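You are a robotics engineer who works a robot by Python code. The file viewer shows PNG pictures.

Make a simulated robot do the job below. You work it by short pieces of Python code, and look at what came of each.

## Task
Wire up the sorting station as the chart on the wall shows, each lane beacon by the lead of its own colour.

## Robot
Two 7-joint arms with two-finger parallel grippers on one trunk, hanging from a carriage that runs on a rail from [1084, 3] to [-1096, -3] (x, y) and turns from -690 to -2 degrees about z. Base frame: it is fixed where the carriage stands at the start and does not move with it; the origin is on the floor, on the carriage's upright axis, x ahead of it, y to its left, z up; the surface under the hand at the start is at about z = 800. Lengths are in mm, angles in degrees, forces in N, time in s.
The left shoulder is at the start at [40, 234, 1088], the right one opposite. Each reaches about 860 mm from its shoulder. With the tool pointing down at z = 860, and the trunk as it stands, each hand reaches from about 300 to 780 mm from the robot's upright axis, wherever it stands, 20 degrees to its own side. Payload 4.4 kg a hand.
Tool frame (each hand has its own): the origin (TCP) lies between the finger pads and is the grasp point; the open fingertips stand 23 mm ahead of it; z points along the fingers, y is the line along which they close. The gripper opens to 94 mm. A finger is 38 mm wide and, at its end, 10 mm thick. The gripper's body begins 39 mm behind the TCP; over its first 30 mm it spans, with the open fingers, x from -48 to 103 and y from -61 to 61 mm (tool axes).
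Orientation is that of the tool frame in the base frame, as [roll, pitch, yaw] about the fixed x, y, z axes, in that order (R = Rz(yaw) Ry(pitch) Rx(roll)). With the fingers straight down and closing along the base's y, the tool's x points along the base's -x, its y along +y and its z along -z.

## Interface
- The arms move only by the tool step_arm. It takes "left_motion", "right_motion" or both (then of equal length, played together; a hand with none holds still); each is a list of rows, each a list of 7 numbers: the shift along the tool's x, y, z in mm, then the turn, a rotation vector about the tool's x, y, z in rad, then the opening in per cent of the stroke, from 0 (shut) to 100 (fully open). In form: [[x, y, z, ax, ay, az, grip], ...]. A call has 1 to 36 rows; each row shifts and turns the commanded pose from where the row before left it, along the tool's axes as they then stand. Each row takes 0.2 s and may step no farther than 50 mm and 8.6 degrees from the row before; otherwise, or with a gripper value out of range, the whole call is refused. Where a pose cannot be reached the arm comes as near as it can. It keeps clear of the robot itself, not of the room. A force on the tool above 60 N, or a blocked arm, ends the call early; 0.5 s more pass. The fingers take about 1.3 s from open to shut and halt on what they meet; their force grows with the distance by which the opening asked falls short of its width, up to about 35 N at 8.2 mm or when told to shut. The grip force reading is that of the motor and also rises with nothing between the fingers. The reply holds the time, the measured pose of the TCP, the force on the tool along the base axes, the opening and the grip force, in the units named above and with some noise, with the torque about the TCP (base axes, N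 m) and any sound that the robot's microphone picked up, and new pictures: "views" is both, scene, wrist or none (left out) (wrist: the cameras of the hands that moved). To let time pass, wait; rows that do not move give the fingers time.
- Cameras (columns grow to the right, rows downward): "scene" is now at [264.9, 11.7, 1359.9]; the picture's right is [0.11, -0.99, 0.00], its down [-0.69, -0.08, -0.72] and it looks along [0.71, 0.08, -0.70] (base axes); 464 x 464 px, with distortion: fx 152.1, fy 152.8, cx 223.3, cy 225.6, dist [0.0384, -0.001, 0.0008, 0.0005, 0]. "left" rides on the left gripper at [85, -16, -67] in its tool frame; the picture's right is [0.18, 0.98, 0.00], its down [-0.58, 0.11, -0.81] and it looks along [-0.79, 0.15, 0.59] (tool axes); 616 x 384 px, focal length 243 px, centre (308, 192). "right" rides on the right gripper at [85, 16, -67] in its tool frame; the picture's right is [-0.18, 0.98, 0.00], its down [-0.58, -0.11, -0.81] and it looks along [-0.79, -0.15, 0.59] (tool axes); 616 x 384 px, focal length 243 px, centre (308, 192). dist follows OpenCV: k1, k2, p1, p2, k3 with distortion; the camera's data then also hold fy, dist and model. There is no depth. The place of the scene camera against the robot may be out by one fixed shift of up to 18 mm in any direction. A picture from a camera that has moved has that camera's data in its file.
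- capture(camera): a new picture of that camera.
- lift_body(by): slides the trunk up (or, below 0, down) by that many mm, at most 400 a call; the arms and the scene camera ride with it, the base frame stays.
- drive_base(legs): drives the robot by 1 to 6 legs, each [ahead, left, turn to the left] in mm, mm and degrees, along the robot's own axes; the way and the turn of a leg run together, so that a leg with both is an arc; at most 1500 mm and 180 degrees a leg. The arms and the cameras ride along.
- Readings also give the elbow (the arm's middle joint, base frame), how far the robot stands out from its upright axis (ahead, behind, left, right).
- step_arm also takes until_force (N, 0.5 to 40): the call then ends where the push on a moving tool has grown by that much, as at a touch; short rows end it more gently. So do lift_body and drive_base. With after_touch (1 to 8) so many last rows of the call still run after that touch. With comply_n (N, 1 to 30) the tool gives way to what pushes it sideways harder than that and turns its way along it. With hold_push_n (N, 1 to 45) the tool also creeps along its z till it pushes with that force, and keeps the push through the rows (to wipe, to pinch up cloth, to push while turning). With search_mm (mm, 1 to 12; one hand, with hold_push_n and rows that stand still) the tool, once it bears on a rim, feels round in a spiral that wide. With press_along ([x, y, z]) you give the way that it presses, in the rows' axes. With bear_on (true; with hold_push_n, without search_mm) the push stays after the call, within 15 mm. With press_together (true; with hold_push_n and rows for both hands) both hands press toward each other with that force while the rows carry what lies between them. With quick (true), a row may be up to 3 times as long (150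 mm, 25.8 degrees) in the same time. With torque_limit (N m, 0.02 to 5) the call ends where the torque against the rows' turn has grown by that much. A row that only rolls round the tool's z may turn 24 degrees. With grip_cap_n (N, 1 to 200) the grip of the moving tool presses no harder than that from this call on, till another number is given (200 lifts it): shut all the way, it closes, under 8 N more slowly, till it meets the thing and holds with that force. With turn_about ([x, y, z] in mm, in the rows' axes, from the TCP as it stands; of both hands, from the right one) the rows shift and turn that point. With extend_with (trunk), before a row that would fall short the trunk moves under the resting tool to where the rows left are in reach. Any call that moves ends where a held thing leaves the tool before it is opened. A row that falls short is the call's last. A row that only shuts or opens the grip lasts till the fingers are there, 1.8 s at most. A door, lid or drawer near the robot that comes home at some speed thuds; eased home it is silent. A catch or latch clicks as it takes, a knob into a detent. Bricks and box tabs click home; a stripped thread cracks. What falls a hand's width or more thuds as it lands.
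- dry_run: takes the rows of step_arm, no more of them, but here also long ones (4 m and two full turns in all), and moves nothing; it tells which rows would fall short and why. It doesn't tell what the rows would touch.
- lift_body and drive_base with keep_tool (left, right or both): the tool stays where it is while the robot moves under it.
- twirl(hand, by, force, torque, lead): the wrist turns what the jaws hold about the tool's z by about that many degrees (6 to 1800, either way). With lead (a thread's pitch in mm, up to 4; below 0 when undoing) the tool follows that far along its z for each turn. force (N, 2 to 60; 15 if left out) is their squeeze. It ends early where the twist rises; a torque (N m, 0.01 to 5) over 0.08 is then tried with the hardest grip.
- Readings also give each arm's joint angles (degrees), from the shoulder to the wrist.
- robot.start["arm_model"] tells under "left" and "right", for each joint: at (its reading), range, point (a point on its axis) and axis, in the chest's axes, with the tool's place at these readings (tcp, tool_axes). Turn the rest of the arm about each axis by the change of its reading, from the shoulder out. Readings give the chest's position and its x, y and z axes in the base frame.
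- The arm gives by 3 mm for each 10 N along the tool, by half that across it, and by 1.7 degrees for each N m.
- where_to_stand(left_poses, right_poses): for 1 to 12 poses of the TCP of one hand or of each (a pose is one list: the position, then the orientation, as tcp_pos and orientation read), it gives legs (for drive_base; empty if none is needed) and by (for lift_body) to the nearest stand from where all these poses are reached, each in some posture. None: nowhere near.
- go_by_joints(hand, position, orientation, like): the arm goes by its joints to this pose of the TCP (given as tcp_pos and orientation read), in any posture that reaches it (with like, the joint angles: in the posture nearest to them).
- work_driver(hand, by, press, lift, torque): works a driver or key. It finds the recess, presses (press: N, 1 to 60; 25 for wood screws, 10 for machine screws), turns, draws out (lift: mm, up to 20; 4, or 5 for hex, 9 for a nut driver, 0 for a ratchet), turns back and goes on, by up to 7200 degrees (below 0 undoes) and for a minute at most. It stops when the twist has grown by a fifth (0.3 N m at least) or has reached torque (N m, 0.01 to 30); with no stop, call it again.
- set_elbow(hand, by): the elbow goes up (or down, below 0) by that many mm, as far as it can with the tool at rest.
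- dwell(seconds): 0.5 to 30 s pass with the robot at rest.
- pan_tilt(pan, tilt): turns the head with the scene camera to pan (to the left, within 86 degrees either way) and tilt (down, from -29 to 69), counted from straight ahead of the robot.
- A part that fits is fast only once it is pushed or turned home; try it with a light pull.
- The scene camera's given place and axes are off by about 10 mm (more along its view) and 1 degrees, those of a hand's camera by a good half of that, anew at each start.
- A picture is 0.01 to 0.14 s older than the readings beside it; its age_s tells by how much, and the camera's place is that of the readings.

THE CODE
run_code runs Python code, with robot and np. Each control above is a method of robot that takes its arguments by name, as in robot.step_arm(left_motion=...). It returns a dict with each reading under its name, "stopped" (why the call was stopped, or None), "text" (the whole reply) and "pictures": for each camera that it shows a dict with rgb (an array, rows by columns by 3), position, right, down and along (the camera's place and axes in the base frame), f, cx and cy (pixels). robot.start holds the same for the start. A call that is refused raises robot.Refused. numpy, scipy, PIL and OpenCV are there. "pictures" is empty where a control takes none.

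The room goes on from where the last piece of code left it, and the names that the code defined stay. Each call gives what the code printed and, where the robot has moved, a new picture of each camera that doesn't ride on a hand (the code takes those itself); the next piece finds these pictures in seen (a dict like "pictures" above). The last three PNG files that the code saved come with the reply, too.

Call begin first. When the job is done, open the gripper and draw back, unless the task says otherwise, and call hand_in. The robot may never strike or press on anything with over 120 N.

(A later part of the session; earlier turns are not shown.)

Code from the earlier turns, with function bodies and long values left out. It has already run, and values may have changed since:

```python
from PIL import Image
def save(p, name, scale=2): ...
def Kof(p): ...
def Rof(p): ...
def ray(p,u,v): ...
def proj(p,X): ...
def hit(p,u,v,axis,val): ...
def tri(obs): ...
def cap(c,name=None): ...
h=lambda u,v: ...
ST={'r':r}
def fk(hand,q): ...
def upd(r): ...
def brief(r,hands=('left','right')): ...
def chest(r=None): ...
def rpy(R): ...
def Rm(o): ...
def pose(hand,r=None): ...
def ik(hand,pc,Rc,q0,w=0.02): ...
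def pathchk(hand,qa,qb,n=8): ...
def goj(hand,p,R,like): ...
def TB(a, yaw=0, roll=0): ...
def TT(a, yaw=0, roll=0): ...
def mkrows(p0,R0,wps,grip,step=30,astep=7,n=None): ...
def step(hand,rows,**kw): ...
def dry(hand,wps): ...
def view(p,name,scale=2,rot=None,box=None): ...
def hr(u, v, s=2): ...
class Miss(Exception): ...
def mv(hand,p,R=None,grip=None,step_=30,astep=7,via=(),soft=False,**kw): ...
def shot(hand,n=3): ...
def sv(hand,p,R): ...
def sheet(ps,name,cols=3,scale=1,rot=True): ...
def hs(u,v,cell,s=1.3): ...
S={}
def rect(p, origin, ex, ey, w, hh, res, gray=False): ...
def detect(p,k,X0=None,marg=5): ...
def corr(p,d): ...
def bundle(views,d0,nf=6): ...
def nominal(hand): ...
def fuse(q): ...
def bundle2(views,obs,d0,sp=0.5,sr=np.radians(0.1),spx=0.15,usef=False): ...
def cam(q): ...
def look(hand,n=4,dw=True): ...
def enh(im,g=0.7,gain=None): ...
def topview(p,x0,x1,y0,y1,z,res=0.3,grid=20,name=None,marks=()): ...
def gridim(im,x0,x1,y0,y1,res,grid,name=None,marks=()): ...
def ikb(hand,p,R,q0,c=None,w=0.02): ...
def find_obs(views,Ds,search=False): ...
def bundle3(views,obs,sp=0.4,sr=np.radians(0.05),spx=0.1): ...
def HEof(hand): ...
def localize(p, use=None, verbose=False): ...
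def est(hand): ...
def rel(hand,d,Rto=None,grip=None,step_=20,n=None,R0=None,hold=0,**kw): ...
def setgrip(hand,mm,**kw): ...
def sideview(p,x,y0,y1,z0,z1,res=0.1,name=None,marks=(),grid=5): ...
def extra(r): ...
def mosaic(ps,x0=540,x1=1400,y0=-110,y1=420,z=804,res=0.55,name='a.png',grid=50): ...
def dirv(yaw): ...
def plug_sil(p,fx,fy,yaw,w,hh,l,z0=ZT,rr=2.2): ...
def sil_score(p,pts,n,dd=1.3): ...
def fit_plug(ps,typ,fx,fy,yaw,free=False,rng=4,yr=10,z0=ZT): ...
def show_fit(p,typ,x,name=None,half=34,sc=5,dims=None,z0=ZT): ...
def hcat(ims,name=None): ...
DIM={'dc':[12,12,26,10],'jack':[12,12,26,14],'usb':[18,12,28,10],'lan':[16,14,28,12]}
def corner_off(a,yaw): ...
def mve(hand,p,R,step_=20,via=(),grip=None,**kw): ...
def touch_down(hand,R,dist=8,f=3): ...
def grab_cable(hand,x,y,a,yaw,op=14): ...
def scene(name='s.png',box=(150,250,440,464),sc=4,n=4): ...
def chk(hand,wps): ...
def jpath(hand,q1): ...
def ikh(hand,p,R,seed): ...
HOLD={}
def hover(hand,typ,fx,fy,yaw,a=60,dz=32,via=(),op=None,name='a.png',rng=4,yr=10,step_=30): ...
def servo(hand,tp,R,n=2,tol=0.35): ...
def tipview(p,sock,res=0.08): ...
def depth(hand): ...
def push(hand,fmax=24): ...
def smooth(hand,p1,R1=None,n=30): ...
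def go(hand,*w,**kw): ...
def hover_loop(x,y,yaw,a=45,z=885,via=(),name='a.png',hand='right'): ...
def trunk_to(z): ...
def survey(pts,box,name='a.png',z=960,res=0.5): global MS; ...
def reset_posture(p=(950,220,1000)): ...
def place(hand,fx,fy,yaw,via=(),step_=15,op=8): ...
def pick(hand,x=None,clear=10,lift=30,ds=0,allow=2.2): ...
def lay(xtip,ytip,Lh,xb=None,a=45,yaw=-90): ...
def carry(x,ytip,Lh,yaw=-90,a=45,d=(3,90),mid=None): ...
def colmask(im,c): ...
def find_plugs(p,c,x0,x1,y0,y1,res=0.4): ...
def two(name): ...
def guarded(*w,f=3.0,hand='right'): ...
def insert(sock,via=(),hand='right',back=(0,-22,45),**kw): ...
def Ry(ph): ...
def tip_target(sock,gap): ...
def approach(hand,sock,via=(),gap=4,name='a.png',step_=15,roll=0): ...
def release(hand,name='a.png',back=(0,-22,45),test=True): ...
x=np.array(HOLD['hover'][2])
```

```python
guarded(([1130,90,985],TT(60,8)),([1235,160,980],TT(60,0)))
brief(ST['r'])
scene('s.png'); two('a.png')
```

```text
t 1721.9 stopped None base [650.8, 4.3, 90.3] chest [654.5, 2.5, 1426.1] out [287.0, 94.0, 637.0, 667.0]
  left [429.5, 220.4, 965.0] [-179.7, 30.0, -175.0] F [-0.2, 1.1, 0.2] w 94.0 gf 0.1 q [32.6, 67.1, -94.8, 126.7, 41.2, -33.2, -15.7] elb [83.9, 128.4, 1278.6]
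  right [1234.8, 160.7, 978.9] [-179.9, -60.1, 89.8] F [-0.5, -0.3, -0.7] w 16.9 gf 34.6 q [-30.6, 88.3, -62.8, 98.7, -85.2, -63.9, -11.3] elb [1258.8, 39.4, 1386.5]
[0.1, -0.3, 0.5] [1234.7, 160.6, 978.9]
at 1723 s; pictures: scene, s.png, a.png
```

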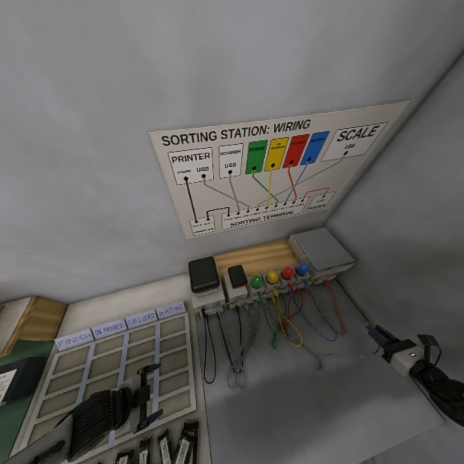

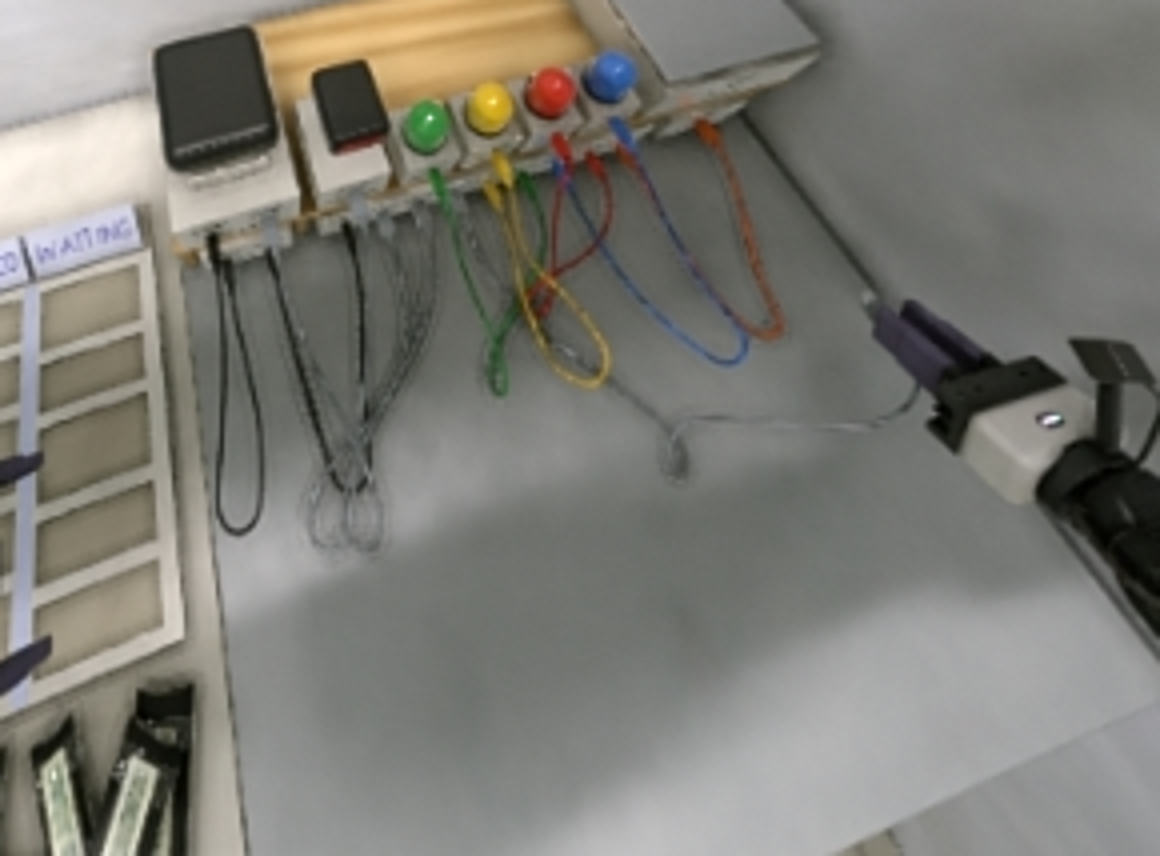

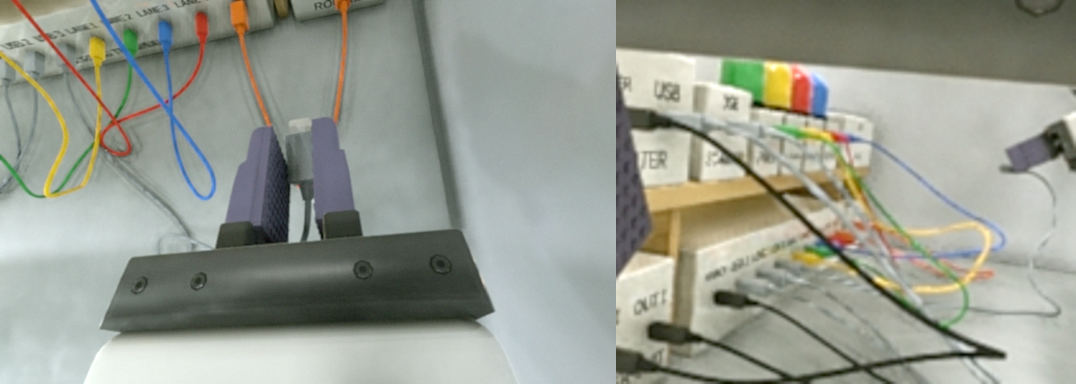

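```python
guarded(([1249,300,1000],TT(60,0)))
p=approach('right','SCAL',gap=4); brief(ST['r'])
scene('s.png')
```

```text
servo err [-0.21  0.07  0.84] nobs 0 ang [ 0.1  -0.04  0.14] F [1.1, -0.6, -0.9] w 16.9
t 1734.4 stopped None base [650.8, 4.3, 90.3] chest [654.5, 2.5, 1426.1] out [381.0, 94.0, 637.0, 675.0]
  left [429.5, 220.4, 965.0] [-179.7, 30.0, -175.0] F [-0.3, -0.1, 0.3] w 94.0 gf 0.1 q [32.6, 67.1, -94.8, 126.7, 41.2, -33.2, -15.7] elb [87.5, 126.0, 1276.3]
  right [1249.1, 358.6, 998.8] [179.9, -60.1, 90.4] F [1.1, -0.6, -0.9] w 16.9 gf 35.2 q [-12.8, 84.1, -47.1, 92.3, -82.5, -30.4, -13.2] elb [1257.2, 52.5, 1359.4]
at 1734 s; pictures: scene, a.png, s.png
```

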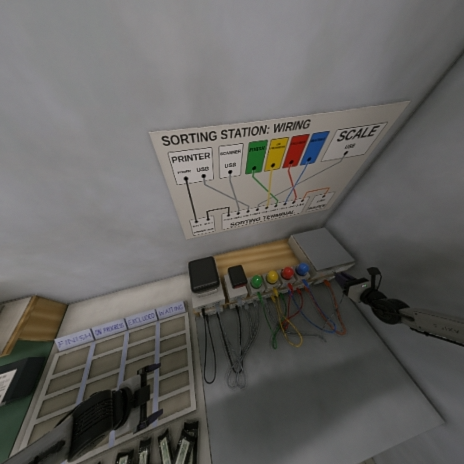

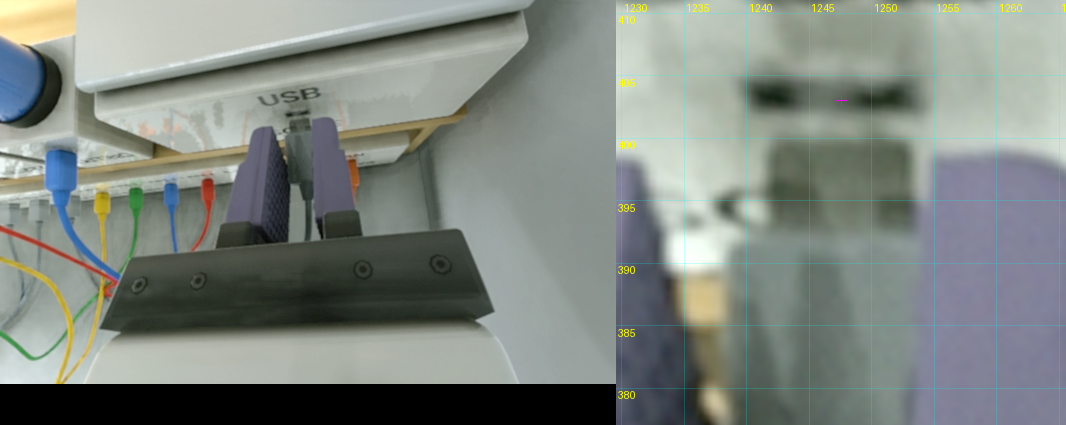

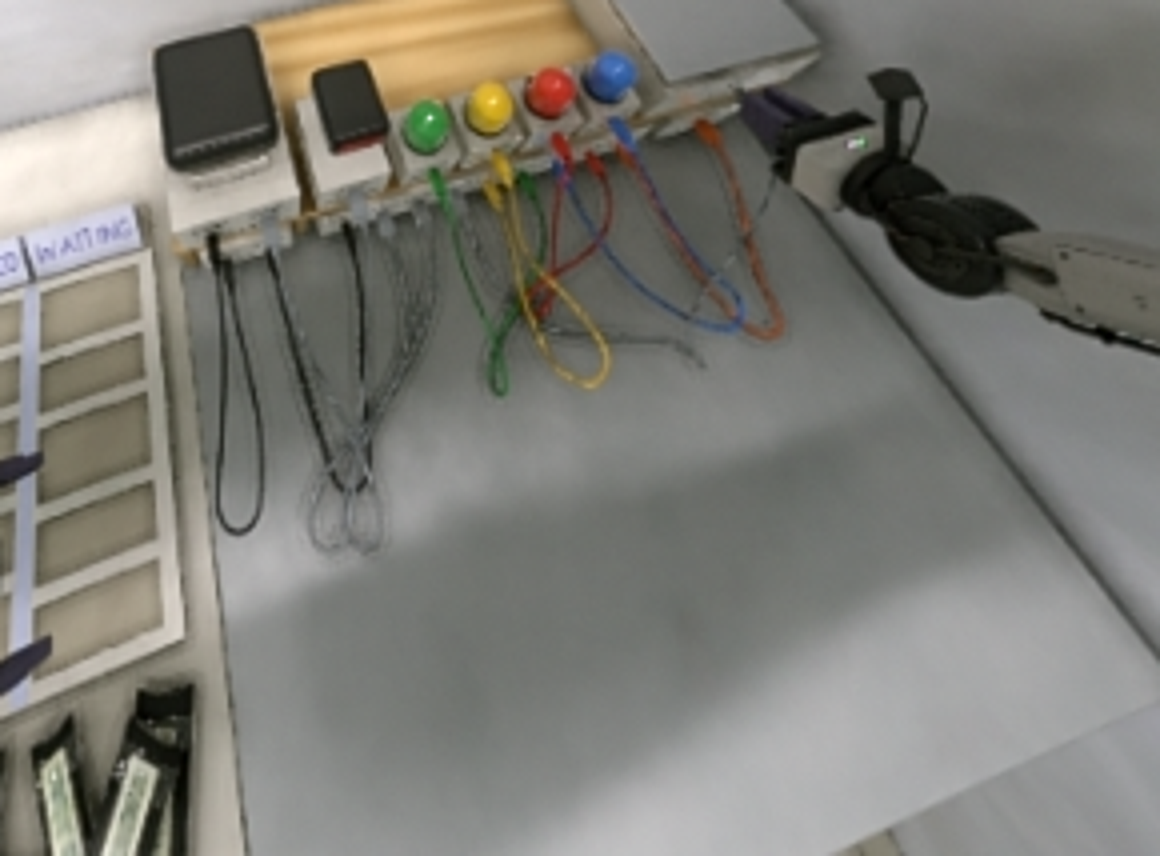

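```python
ok=push('right'); print('snap',ok)
if ok: release('right',name='b.png')
```

```text
stage1 True depth 1.8 [-0.7, -2.6, 1.3] []
did not enter
snap False
at 1738 s; pictures: scene
```

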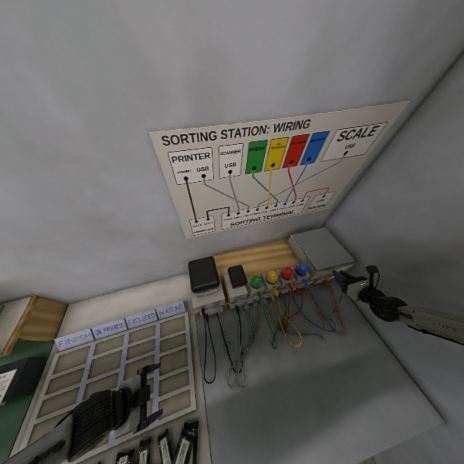

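```python
print(DIM)
p=localize(look('right')); print(p['nobs'],p['tcpv'],p['tcp'],depth('right'),ST['r']['right_force'],ST['r']['right_torque'] if 'right_torque' in ST['r'] else '')
hcat([Image.fromarray(enh(p['rgb'])),tipview(p,'SCAL')],'a.png')
```

```text
{'dc': [12, 12, 26, 10], 'jack': [12, 12, 26, 14], 'usb': [17.3, 12, 28, 9], 'lan': [15, 14, 28, 14]}
0 [1247.76  364.35  998.89] [1249.7  363.8  999. ] 1.7107074621168863 [-0.2, -2.5, -0.3]
at 1739 s; pictures: scene, a.png
```

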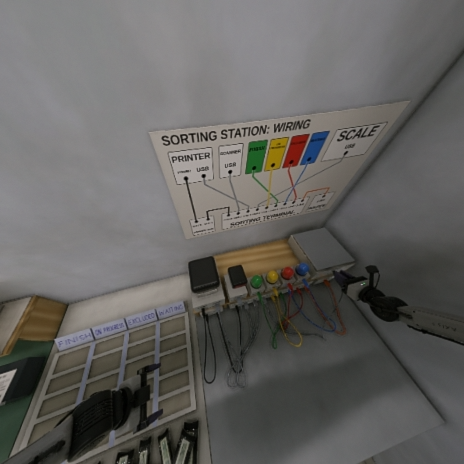

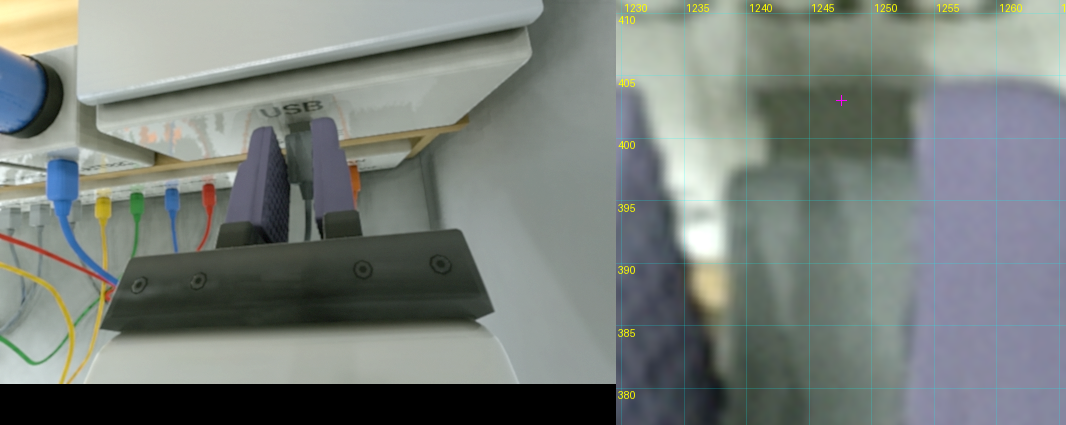

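```python
def push2(hand='right',fmax=20):
    R=HOLD['Ri']; snap=False
    for i in range(12):
        F=np.array(ST['r'][hand+'_force'])
        r=rel(hand,[np.clip(F[0]*0.1,-.3,.3),2.0,np.clip(F[2]*0.12,-.5,.5)],R0=R,n=2,hold=2); hd=[l for l in extra(r)]
        d_=depth(hand); F=ST['r'][hand+'_force']; print('  ',round(d_,1),F,hd)
        if snap and F[1]<-13: break
        snap|=any('heard' in l for l in hd)
        if F[1]<-fmax: break
    return snap
ok=push2(); print('snap',ok)
if ok: release('right',name='b.png')
else:
    p=localize(look('right')); hcat([Image.fromarray(enh(p['rgb'])),tipview(p,'SCAL')],'a.png')
```

```text
1.3 [-1.5, -5.7, 2.3] []
   3.0 [-0.8, -7.0, 2.7] []
   3.3 [-1.3, -8.1, 3.7] []
   3.9 [-1.1, -11.1, 3.0] []
   8.0 [0.2, -8.1, 1.0] ['heard: snap']
   9.6 [0.8, -9.8, 1.3] []
   9.0 [-1.2, -15.4, 4.0] []
snap True
pull test: F [1.9, 3.0, -4.9] depth 9.0 -> 8.5
[0.3, 0.5, -0.6] None
at 1757 s; pictures: scene, b.png
```

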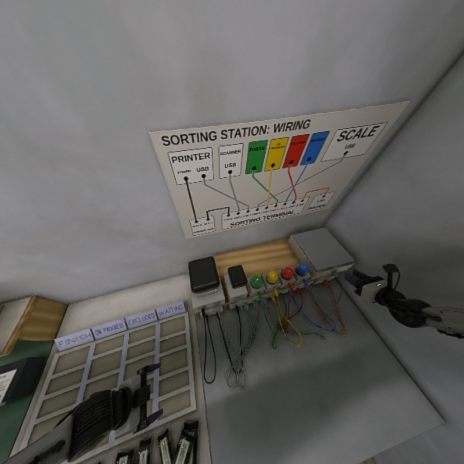

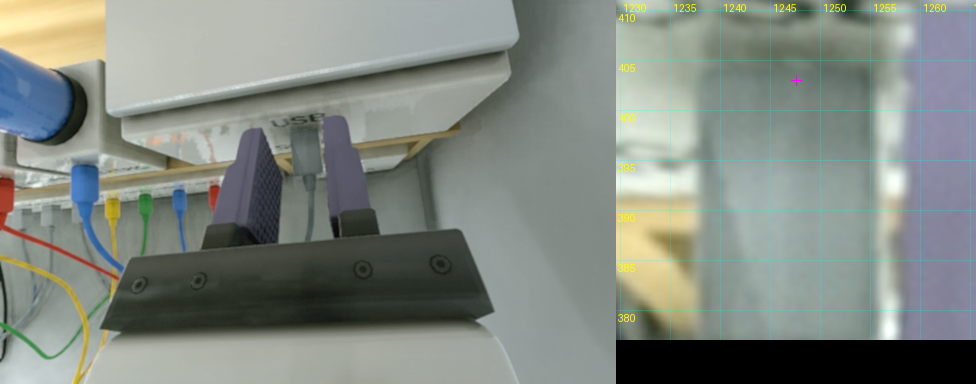

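```python
guarded(([1245,320,1065],TT(60,0)))
setgrip('right',90)
PS=[]
for x in (1200,1040,900,760,650):
    guarded(([x,320,1065],TT(60,0)))
    PS.append(localize(look('right',3)))
    print(x,PS[-1]['nobs'],ST['r']['right_force'])
def up(p,box=(60,0,560,250),sc=2.2):
    I=Image.fromarray(enh(p['rgb'])).crop(box); return I.resize((int(I.width*sc),int(I.height*sc)),Image.BICUBIC)
def vcat(L,name):
    W=max(i.width for i in L); O=Image.new('RGB',(W,sum(i.height for i in L))); y=0
    for i in L: O.paste(i,(0,y)); y+=i.height
    O.save(name)
vcat([up(PS[0]),up(PS[1])],'a.png'); vcat([up(PS[2]),up(PS[3])],'b.png'); vcat([up(PS[4])],'c.png')
```

```text
1200 0 [-0.1, -0.1, 1.0]
1040 0 [-0.3, -0.1, 0.0]
900 0 [0.2, 0.4, -0.3]
760 0 [-0.6, 1.0, -1.8]
650 0 [-0.6, 0.0, 0.5]
at 1789 s; pictures: scene, a.png, b.png, c.png
```

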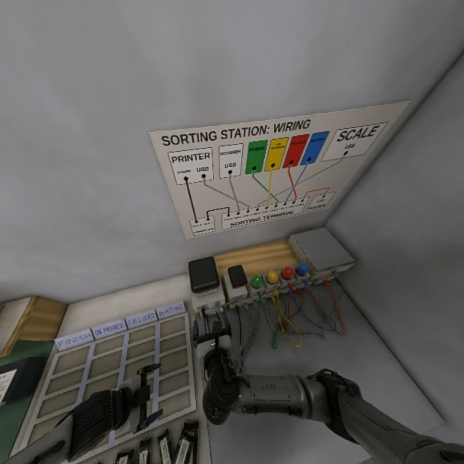

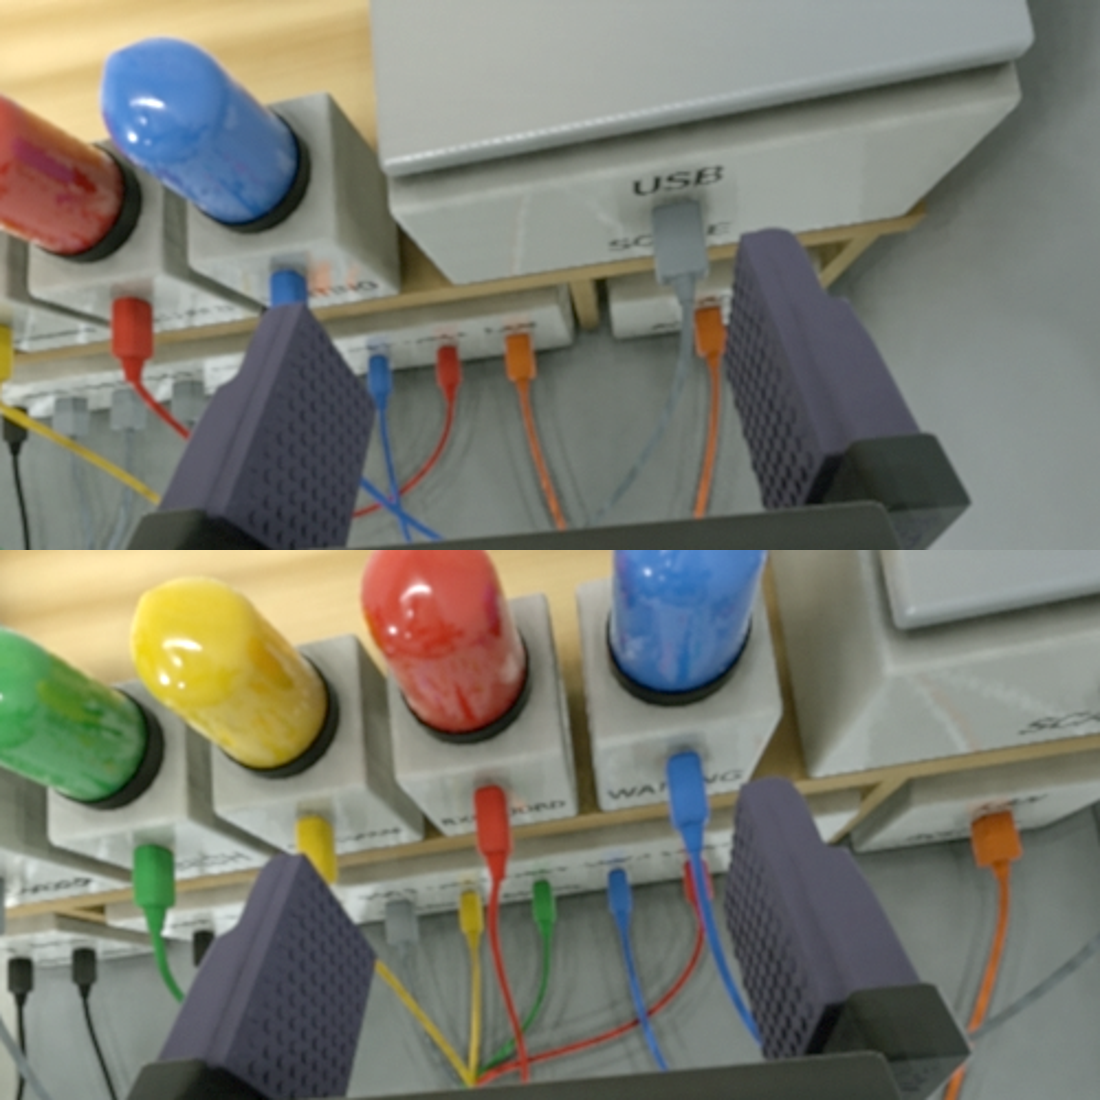

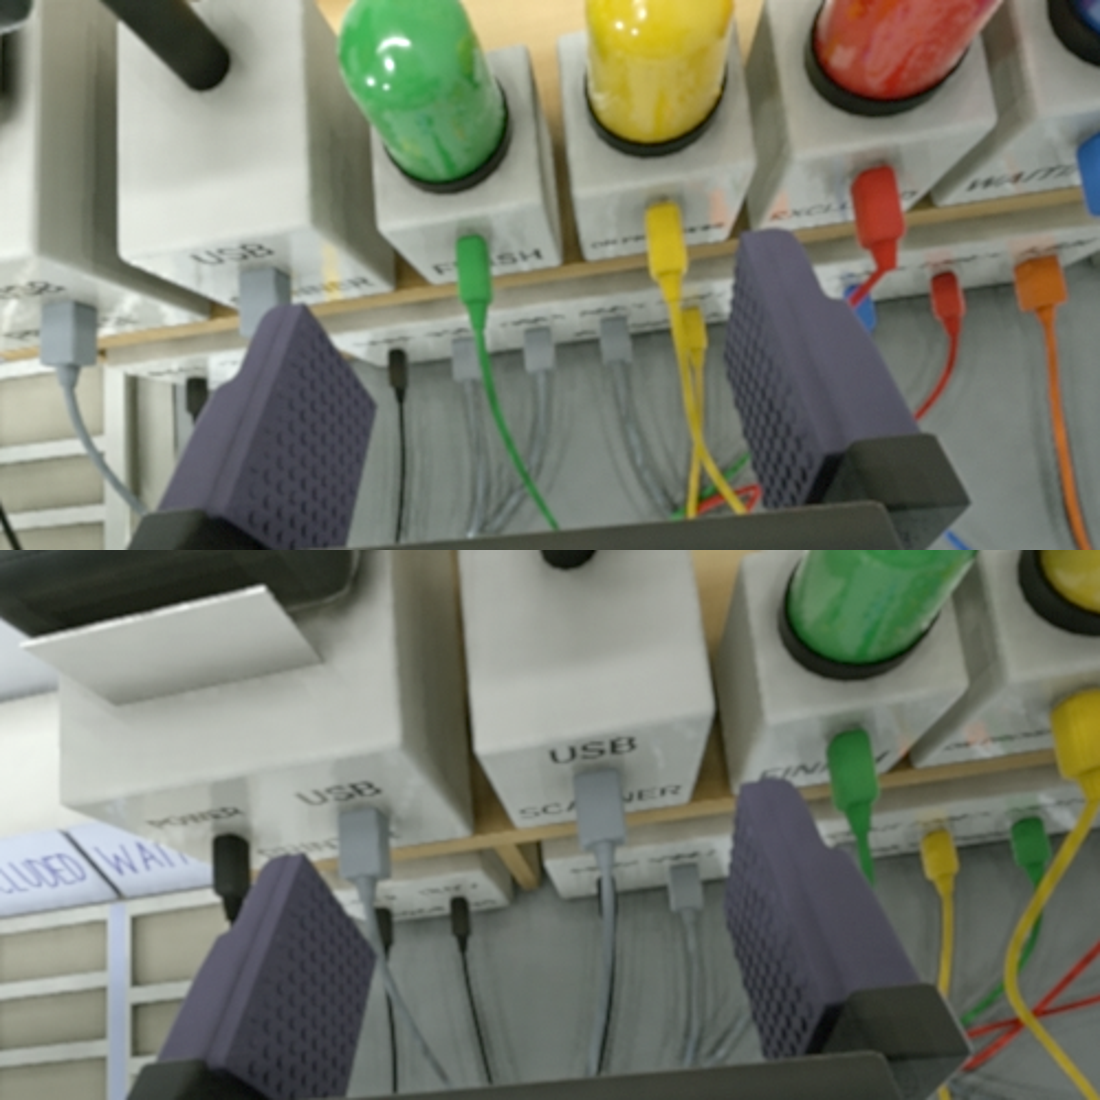

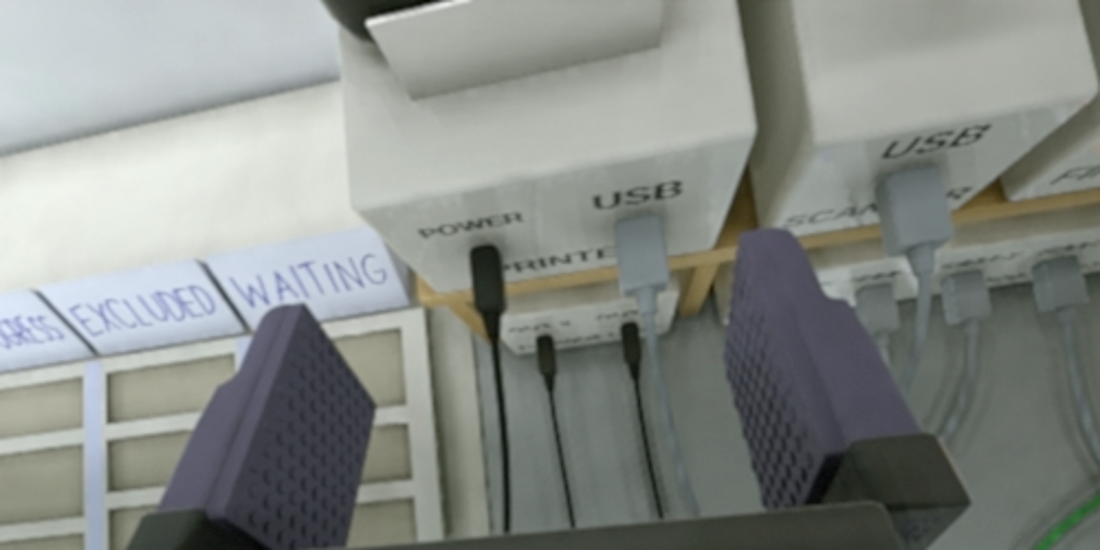

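```python
rows=[]
def best(sock):
    # picks the picture with the socket nearest the free middle between the fingers
    return min(PS,key=lambda p:abs(p['position'][0]+15-S[sock][0]))
low=['OUT2','OUT1','TPOW','USB1','USB2','USB3','L1','L2','L3','L4','LAN','ROUT']; upk=['PPOW','PUSB','SCAN','GRN','YEL','RED','BLU','SCAL']
from PIL import ImageDraw
def tile(s,p):
    c=S[s]+[0,-14,6]
    im,X=rect(p,c,np.array([1,0,0.]),np.array([0,1,0.]),36,64,0.2)
    I=Image.fromarray(enh(im)); d=ImageDraw.Draw(I); d.text((3,3),s,fill=(255,0,255))
    for yy in (0,-26): 
        r_=(32-(yy+14))/0.2; d.line([(0,r_),(25,r_)],fill=(255,0,255)); d.line([(I.width-25,r_),(I.width,r_)],fill=(255,0,255))
    return I
T=[tile(s,best(s)) for s in low+upk]
w,h=T[0].size; O=Image.new('RGB',(w*7,h*3))
for i,t in enumerate(T): O.paste(t,((i%7)*w,(i//7)*h))
O.save('a.png')
guarded(([700,250,1110],TT(60,0)),([850,170,1130],TT(60,0)))
brief(ST['r'])
scene('s.png',box=(140,90,420,250),sc=5,n=8)
```

```text
Traceback (most recent call last):
  File "code154", line 18, in <module>
    guarded(([700,250,1110],TT(60,0)),([850,170,1130],TT(60,0)))
    ~~~~~~~^^^^^^^^^^^^^^^^^^^^^^^^^^^^^^^^^^^^^^^^^^^^^^^^^^^^^
  File "code118", line 6, in guarded
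    chk(hand,[(np.array(p_,float),R_)]); r=mv(hand,p_,R_,step_=5,until_force=f,soft=True)
    ~~~^^^^^^^^^^^^^^^^^^^^^^^^^^^^^^^^
  File "code45", line 4, in chk
    if 'every row' not in tx: raise Miss(tx)
                              ^^^^^^^^^^^^^^
Miss: right hand would fall short: row 1, 2, 3 (row 1: joint 4 at its end (1 is at the shoulder); short by 16.0 mm and 0.0 degrees; the last pose is in reach with the trunk moved by 100.0 mm; with extend_with the robot looks for a place from which the rows are in reach)
at 1793 s; pictures: scene, a.png
```

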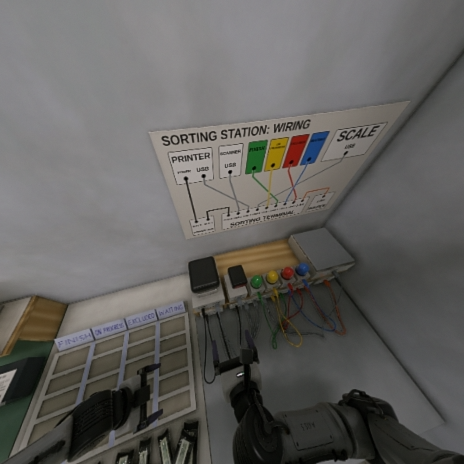

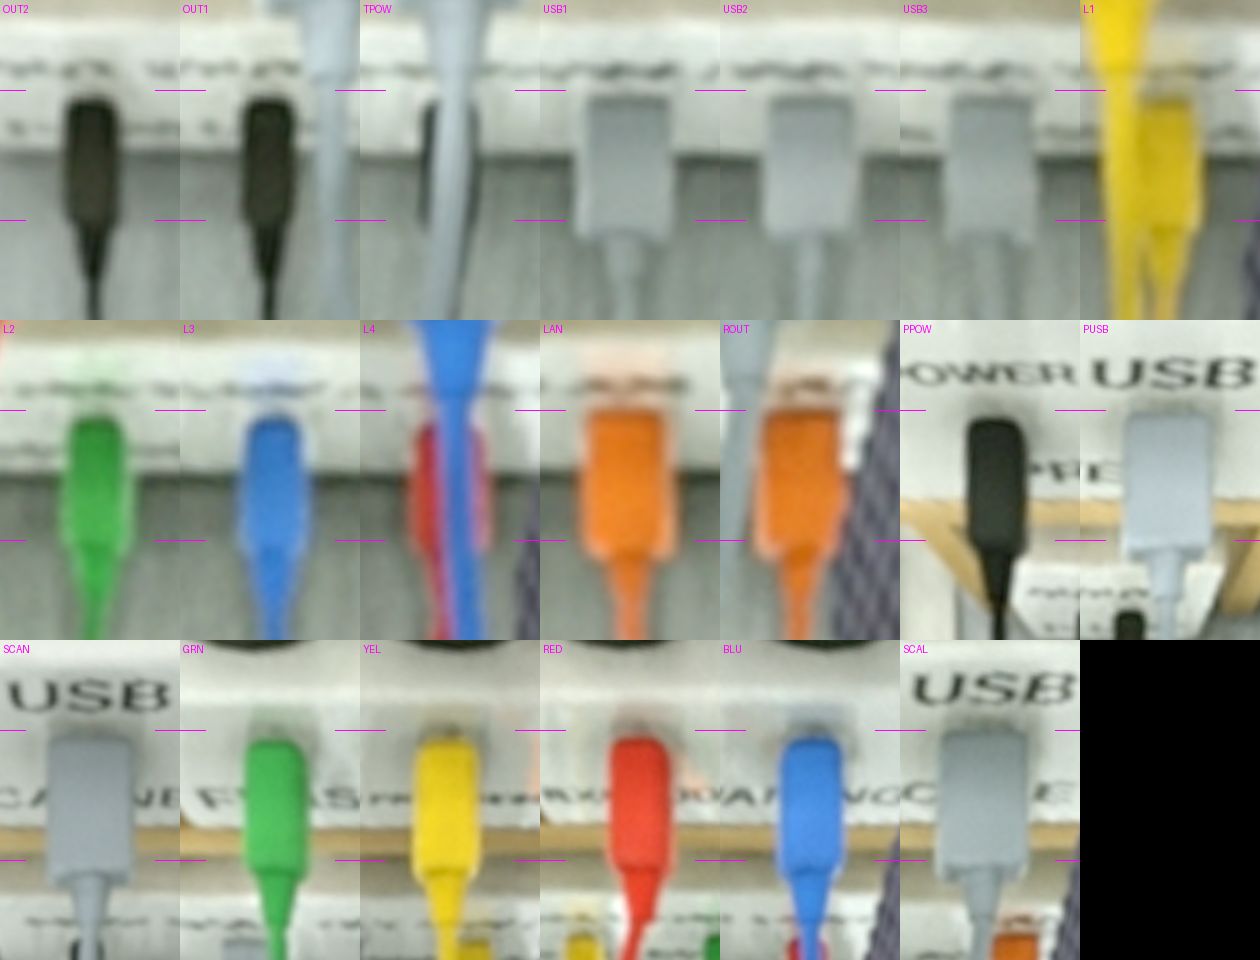

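```python
setgrip('right',94)
scene('s.png',box=(150,95,415,245),sc=5,n=8)
r=robot.lift_body(by=80); upd(r); brief(ST['r'])
r=robot.dwell(seconds=2); upd(r); print(extra(r))
scene('t.png',box=(170,240,400,440),sc=5,n=8)
```

```text
t 1795.3 stopped None base [650.8, 4.3, 90.3] chest [653.4, 2.3, 1504.5] out [287.0, 94.0, 637.0, 418.0]
  left [430.9, 220.8, 1044.6] [-179.7, 30.0, -174.9] F [0.0, 0.0, 0.6] w 94.0 gf 0.0 q [32.4, 67.2, -94.6, 126.7, 41.3, -33.2, -15.9] elb [84.9, 126.6, 1358.0]
  right [701.8, 249.3, 1188.9] [179.9, -60.3, 89.8] F [-0.9, 0.8, 0.4] w 94.0 gf 0.0 q [-3.4, 21.0, -72.6, 138.8, -54.3, -92.5, -120.7] elb [995.8, 34.3, 1144.0]
[]
at 1797 s; pictures: scene, s.png, t.png
```

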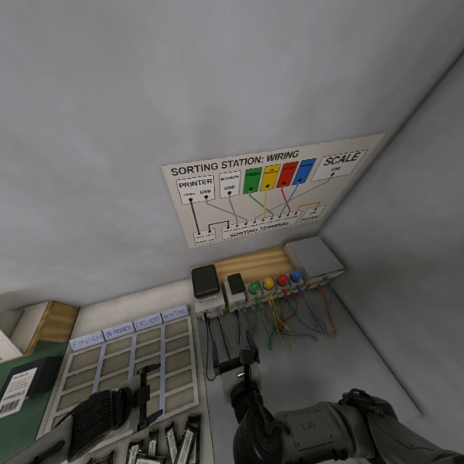

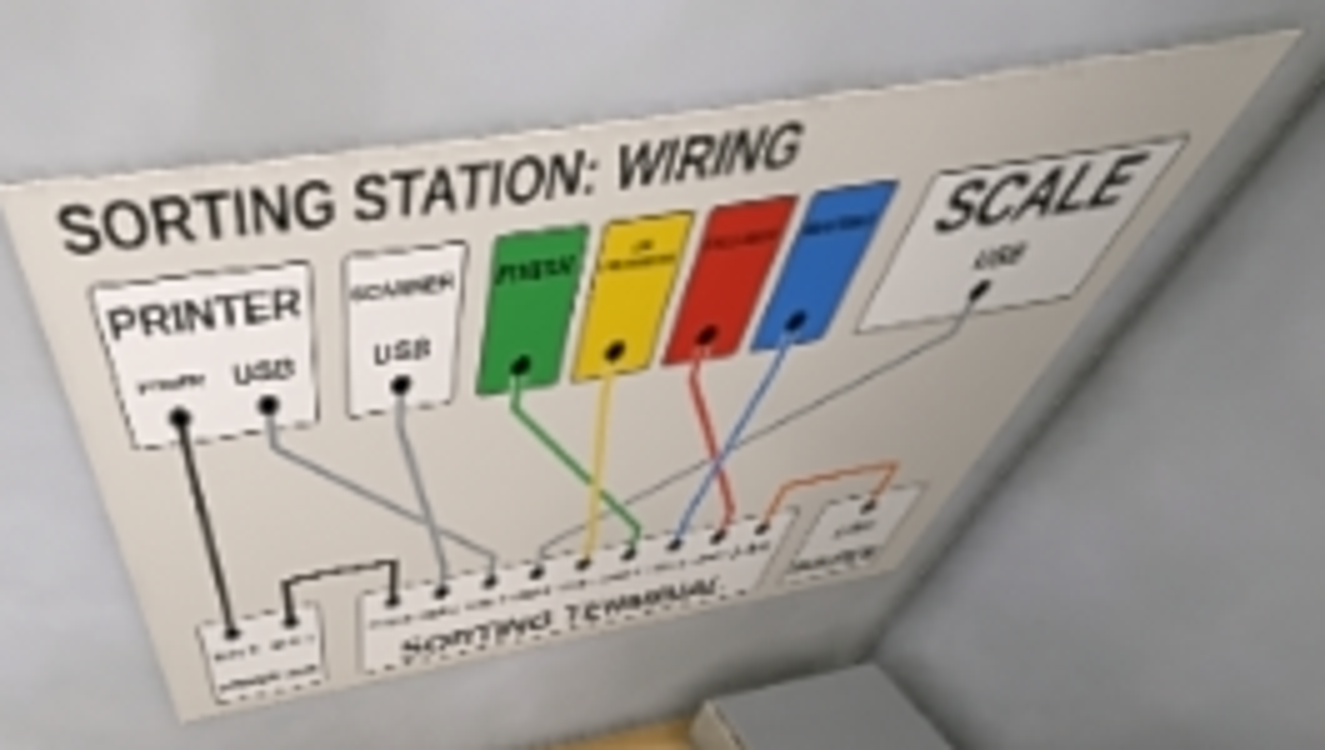

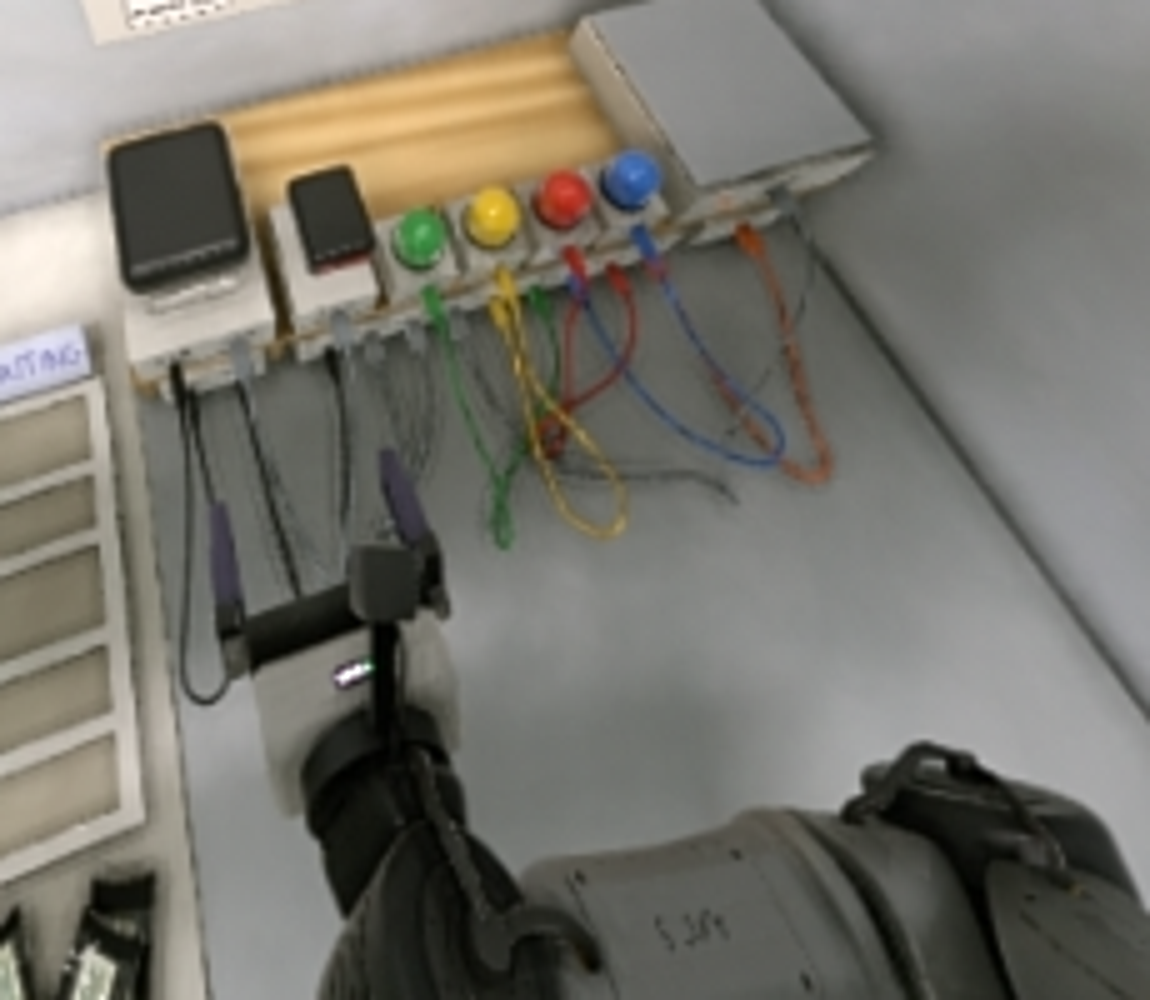

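Request:
hand_in()

```text
Handed in.
```

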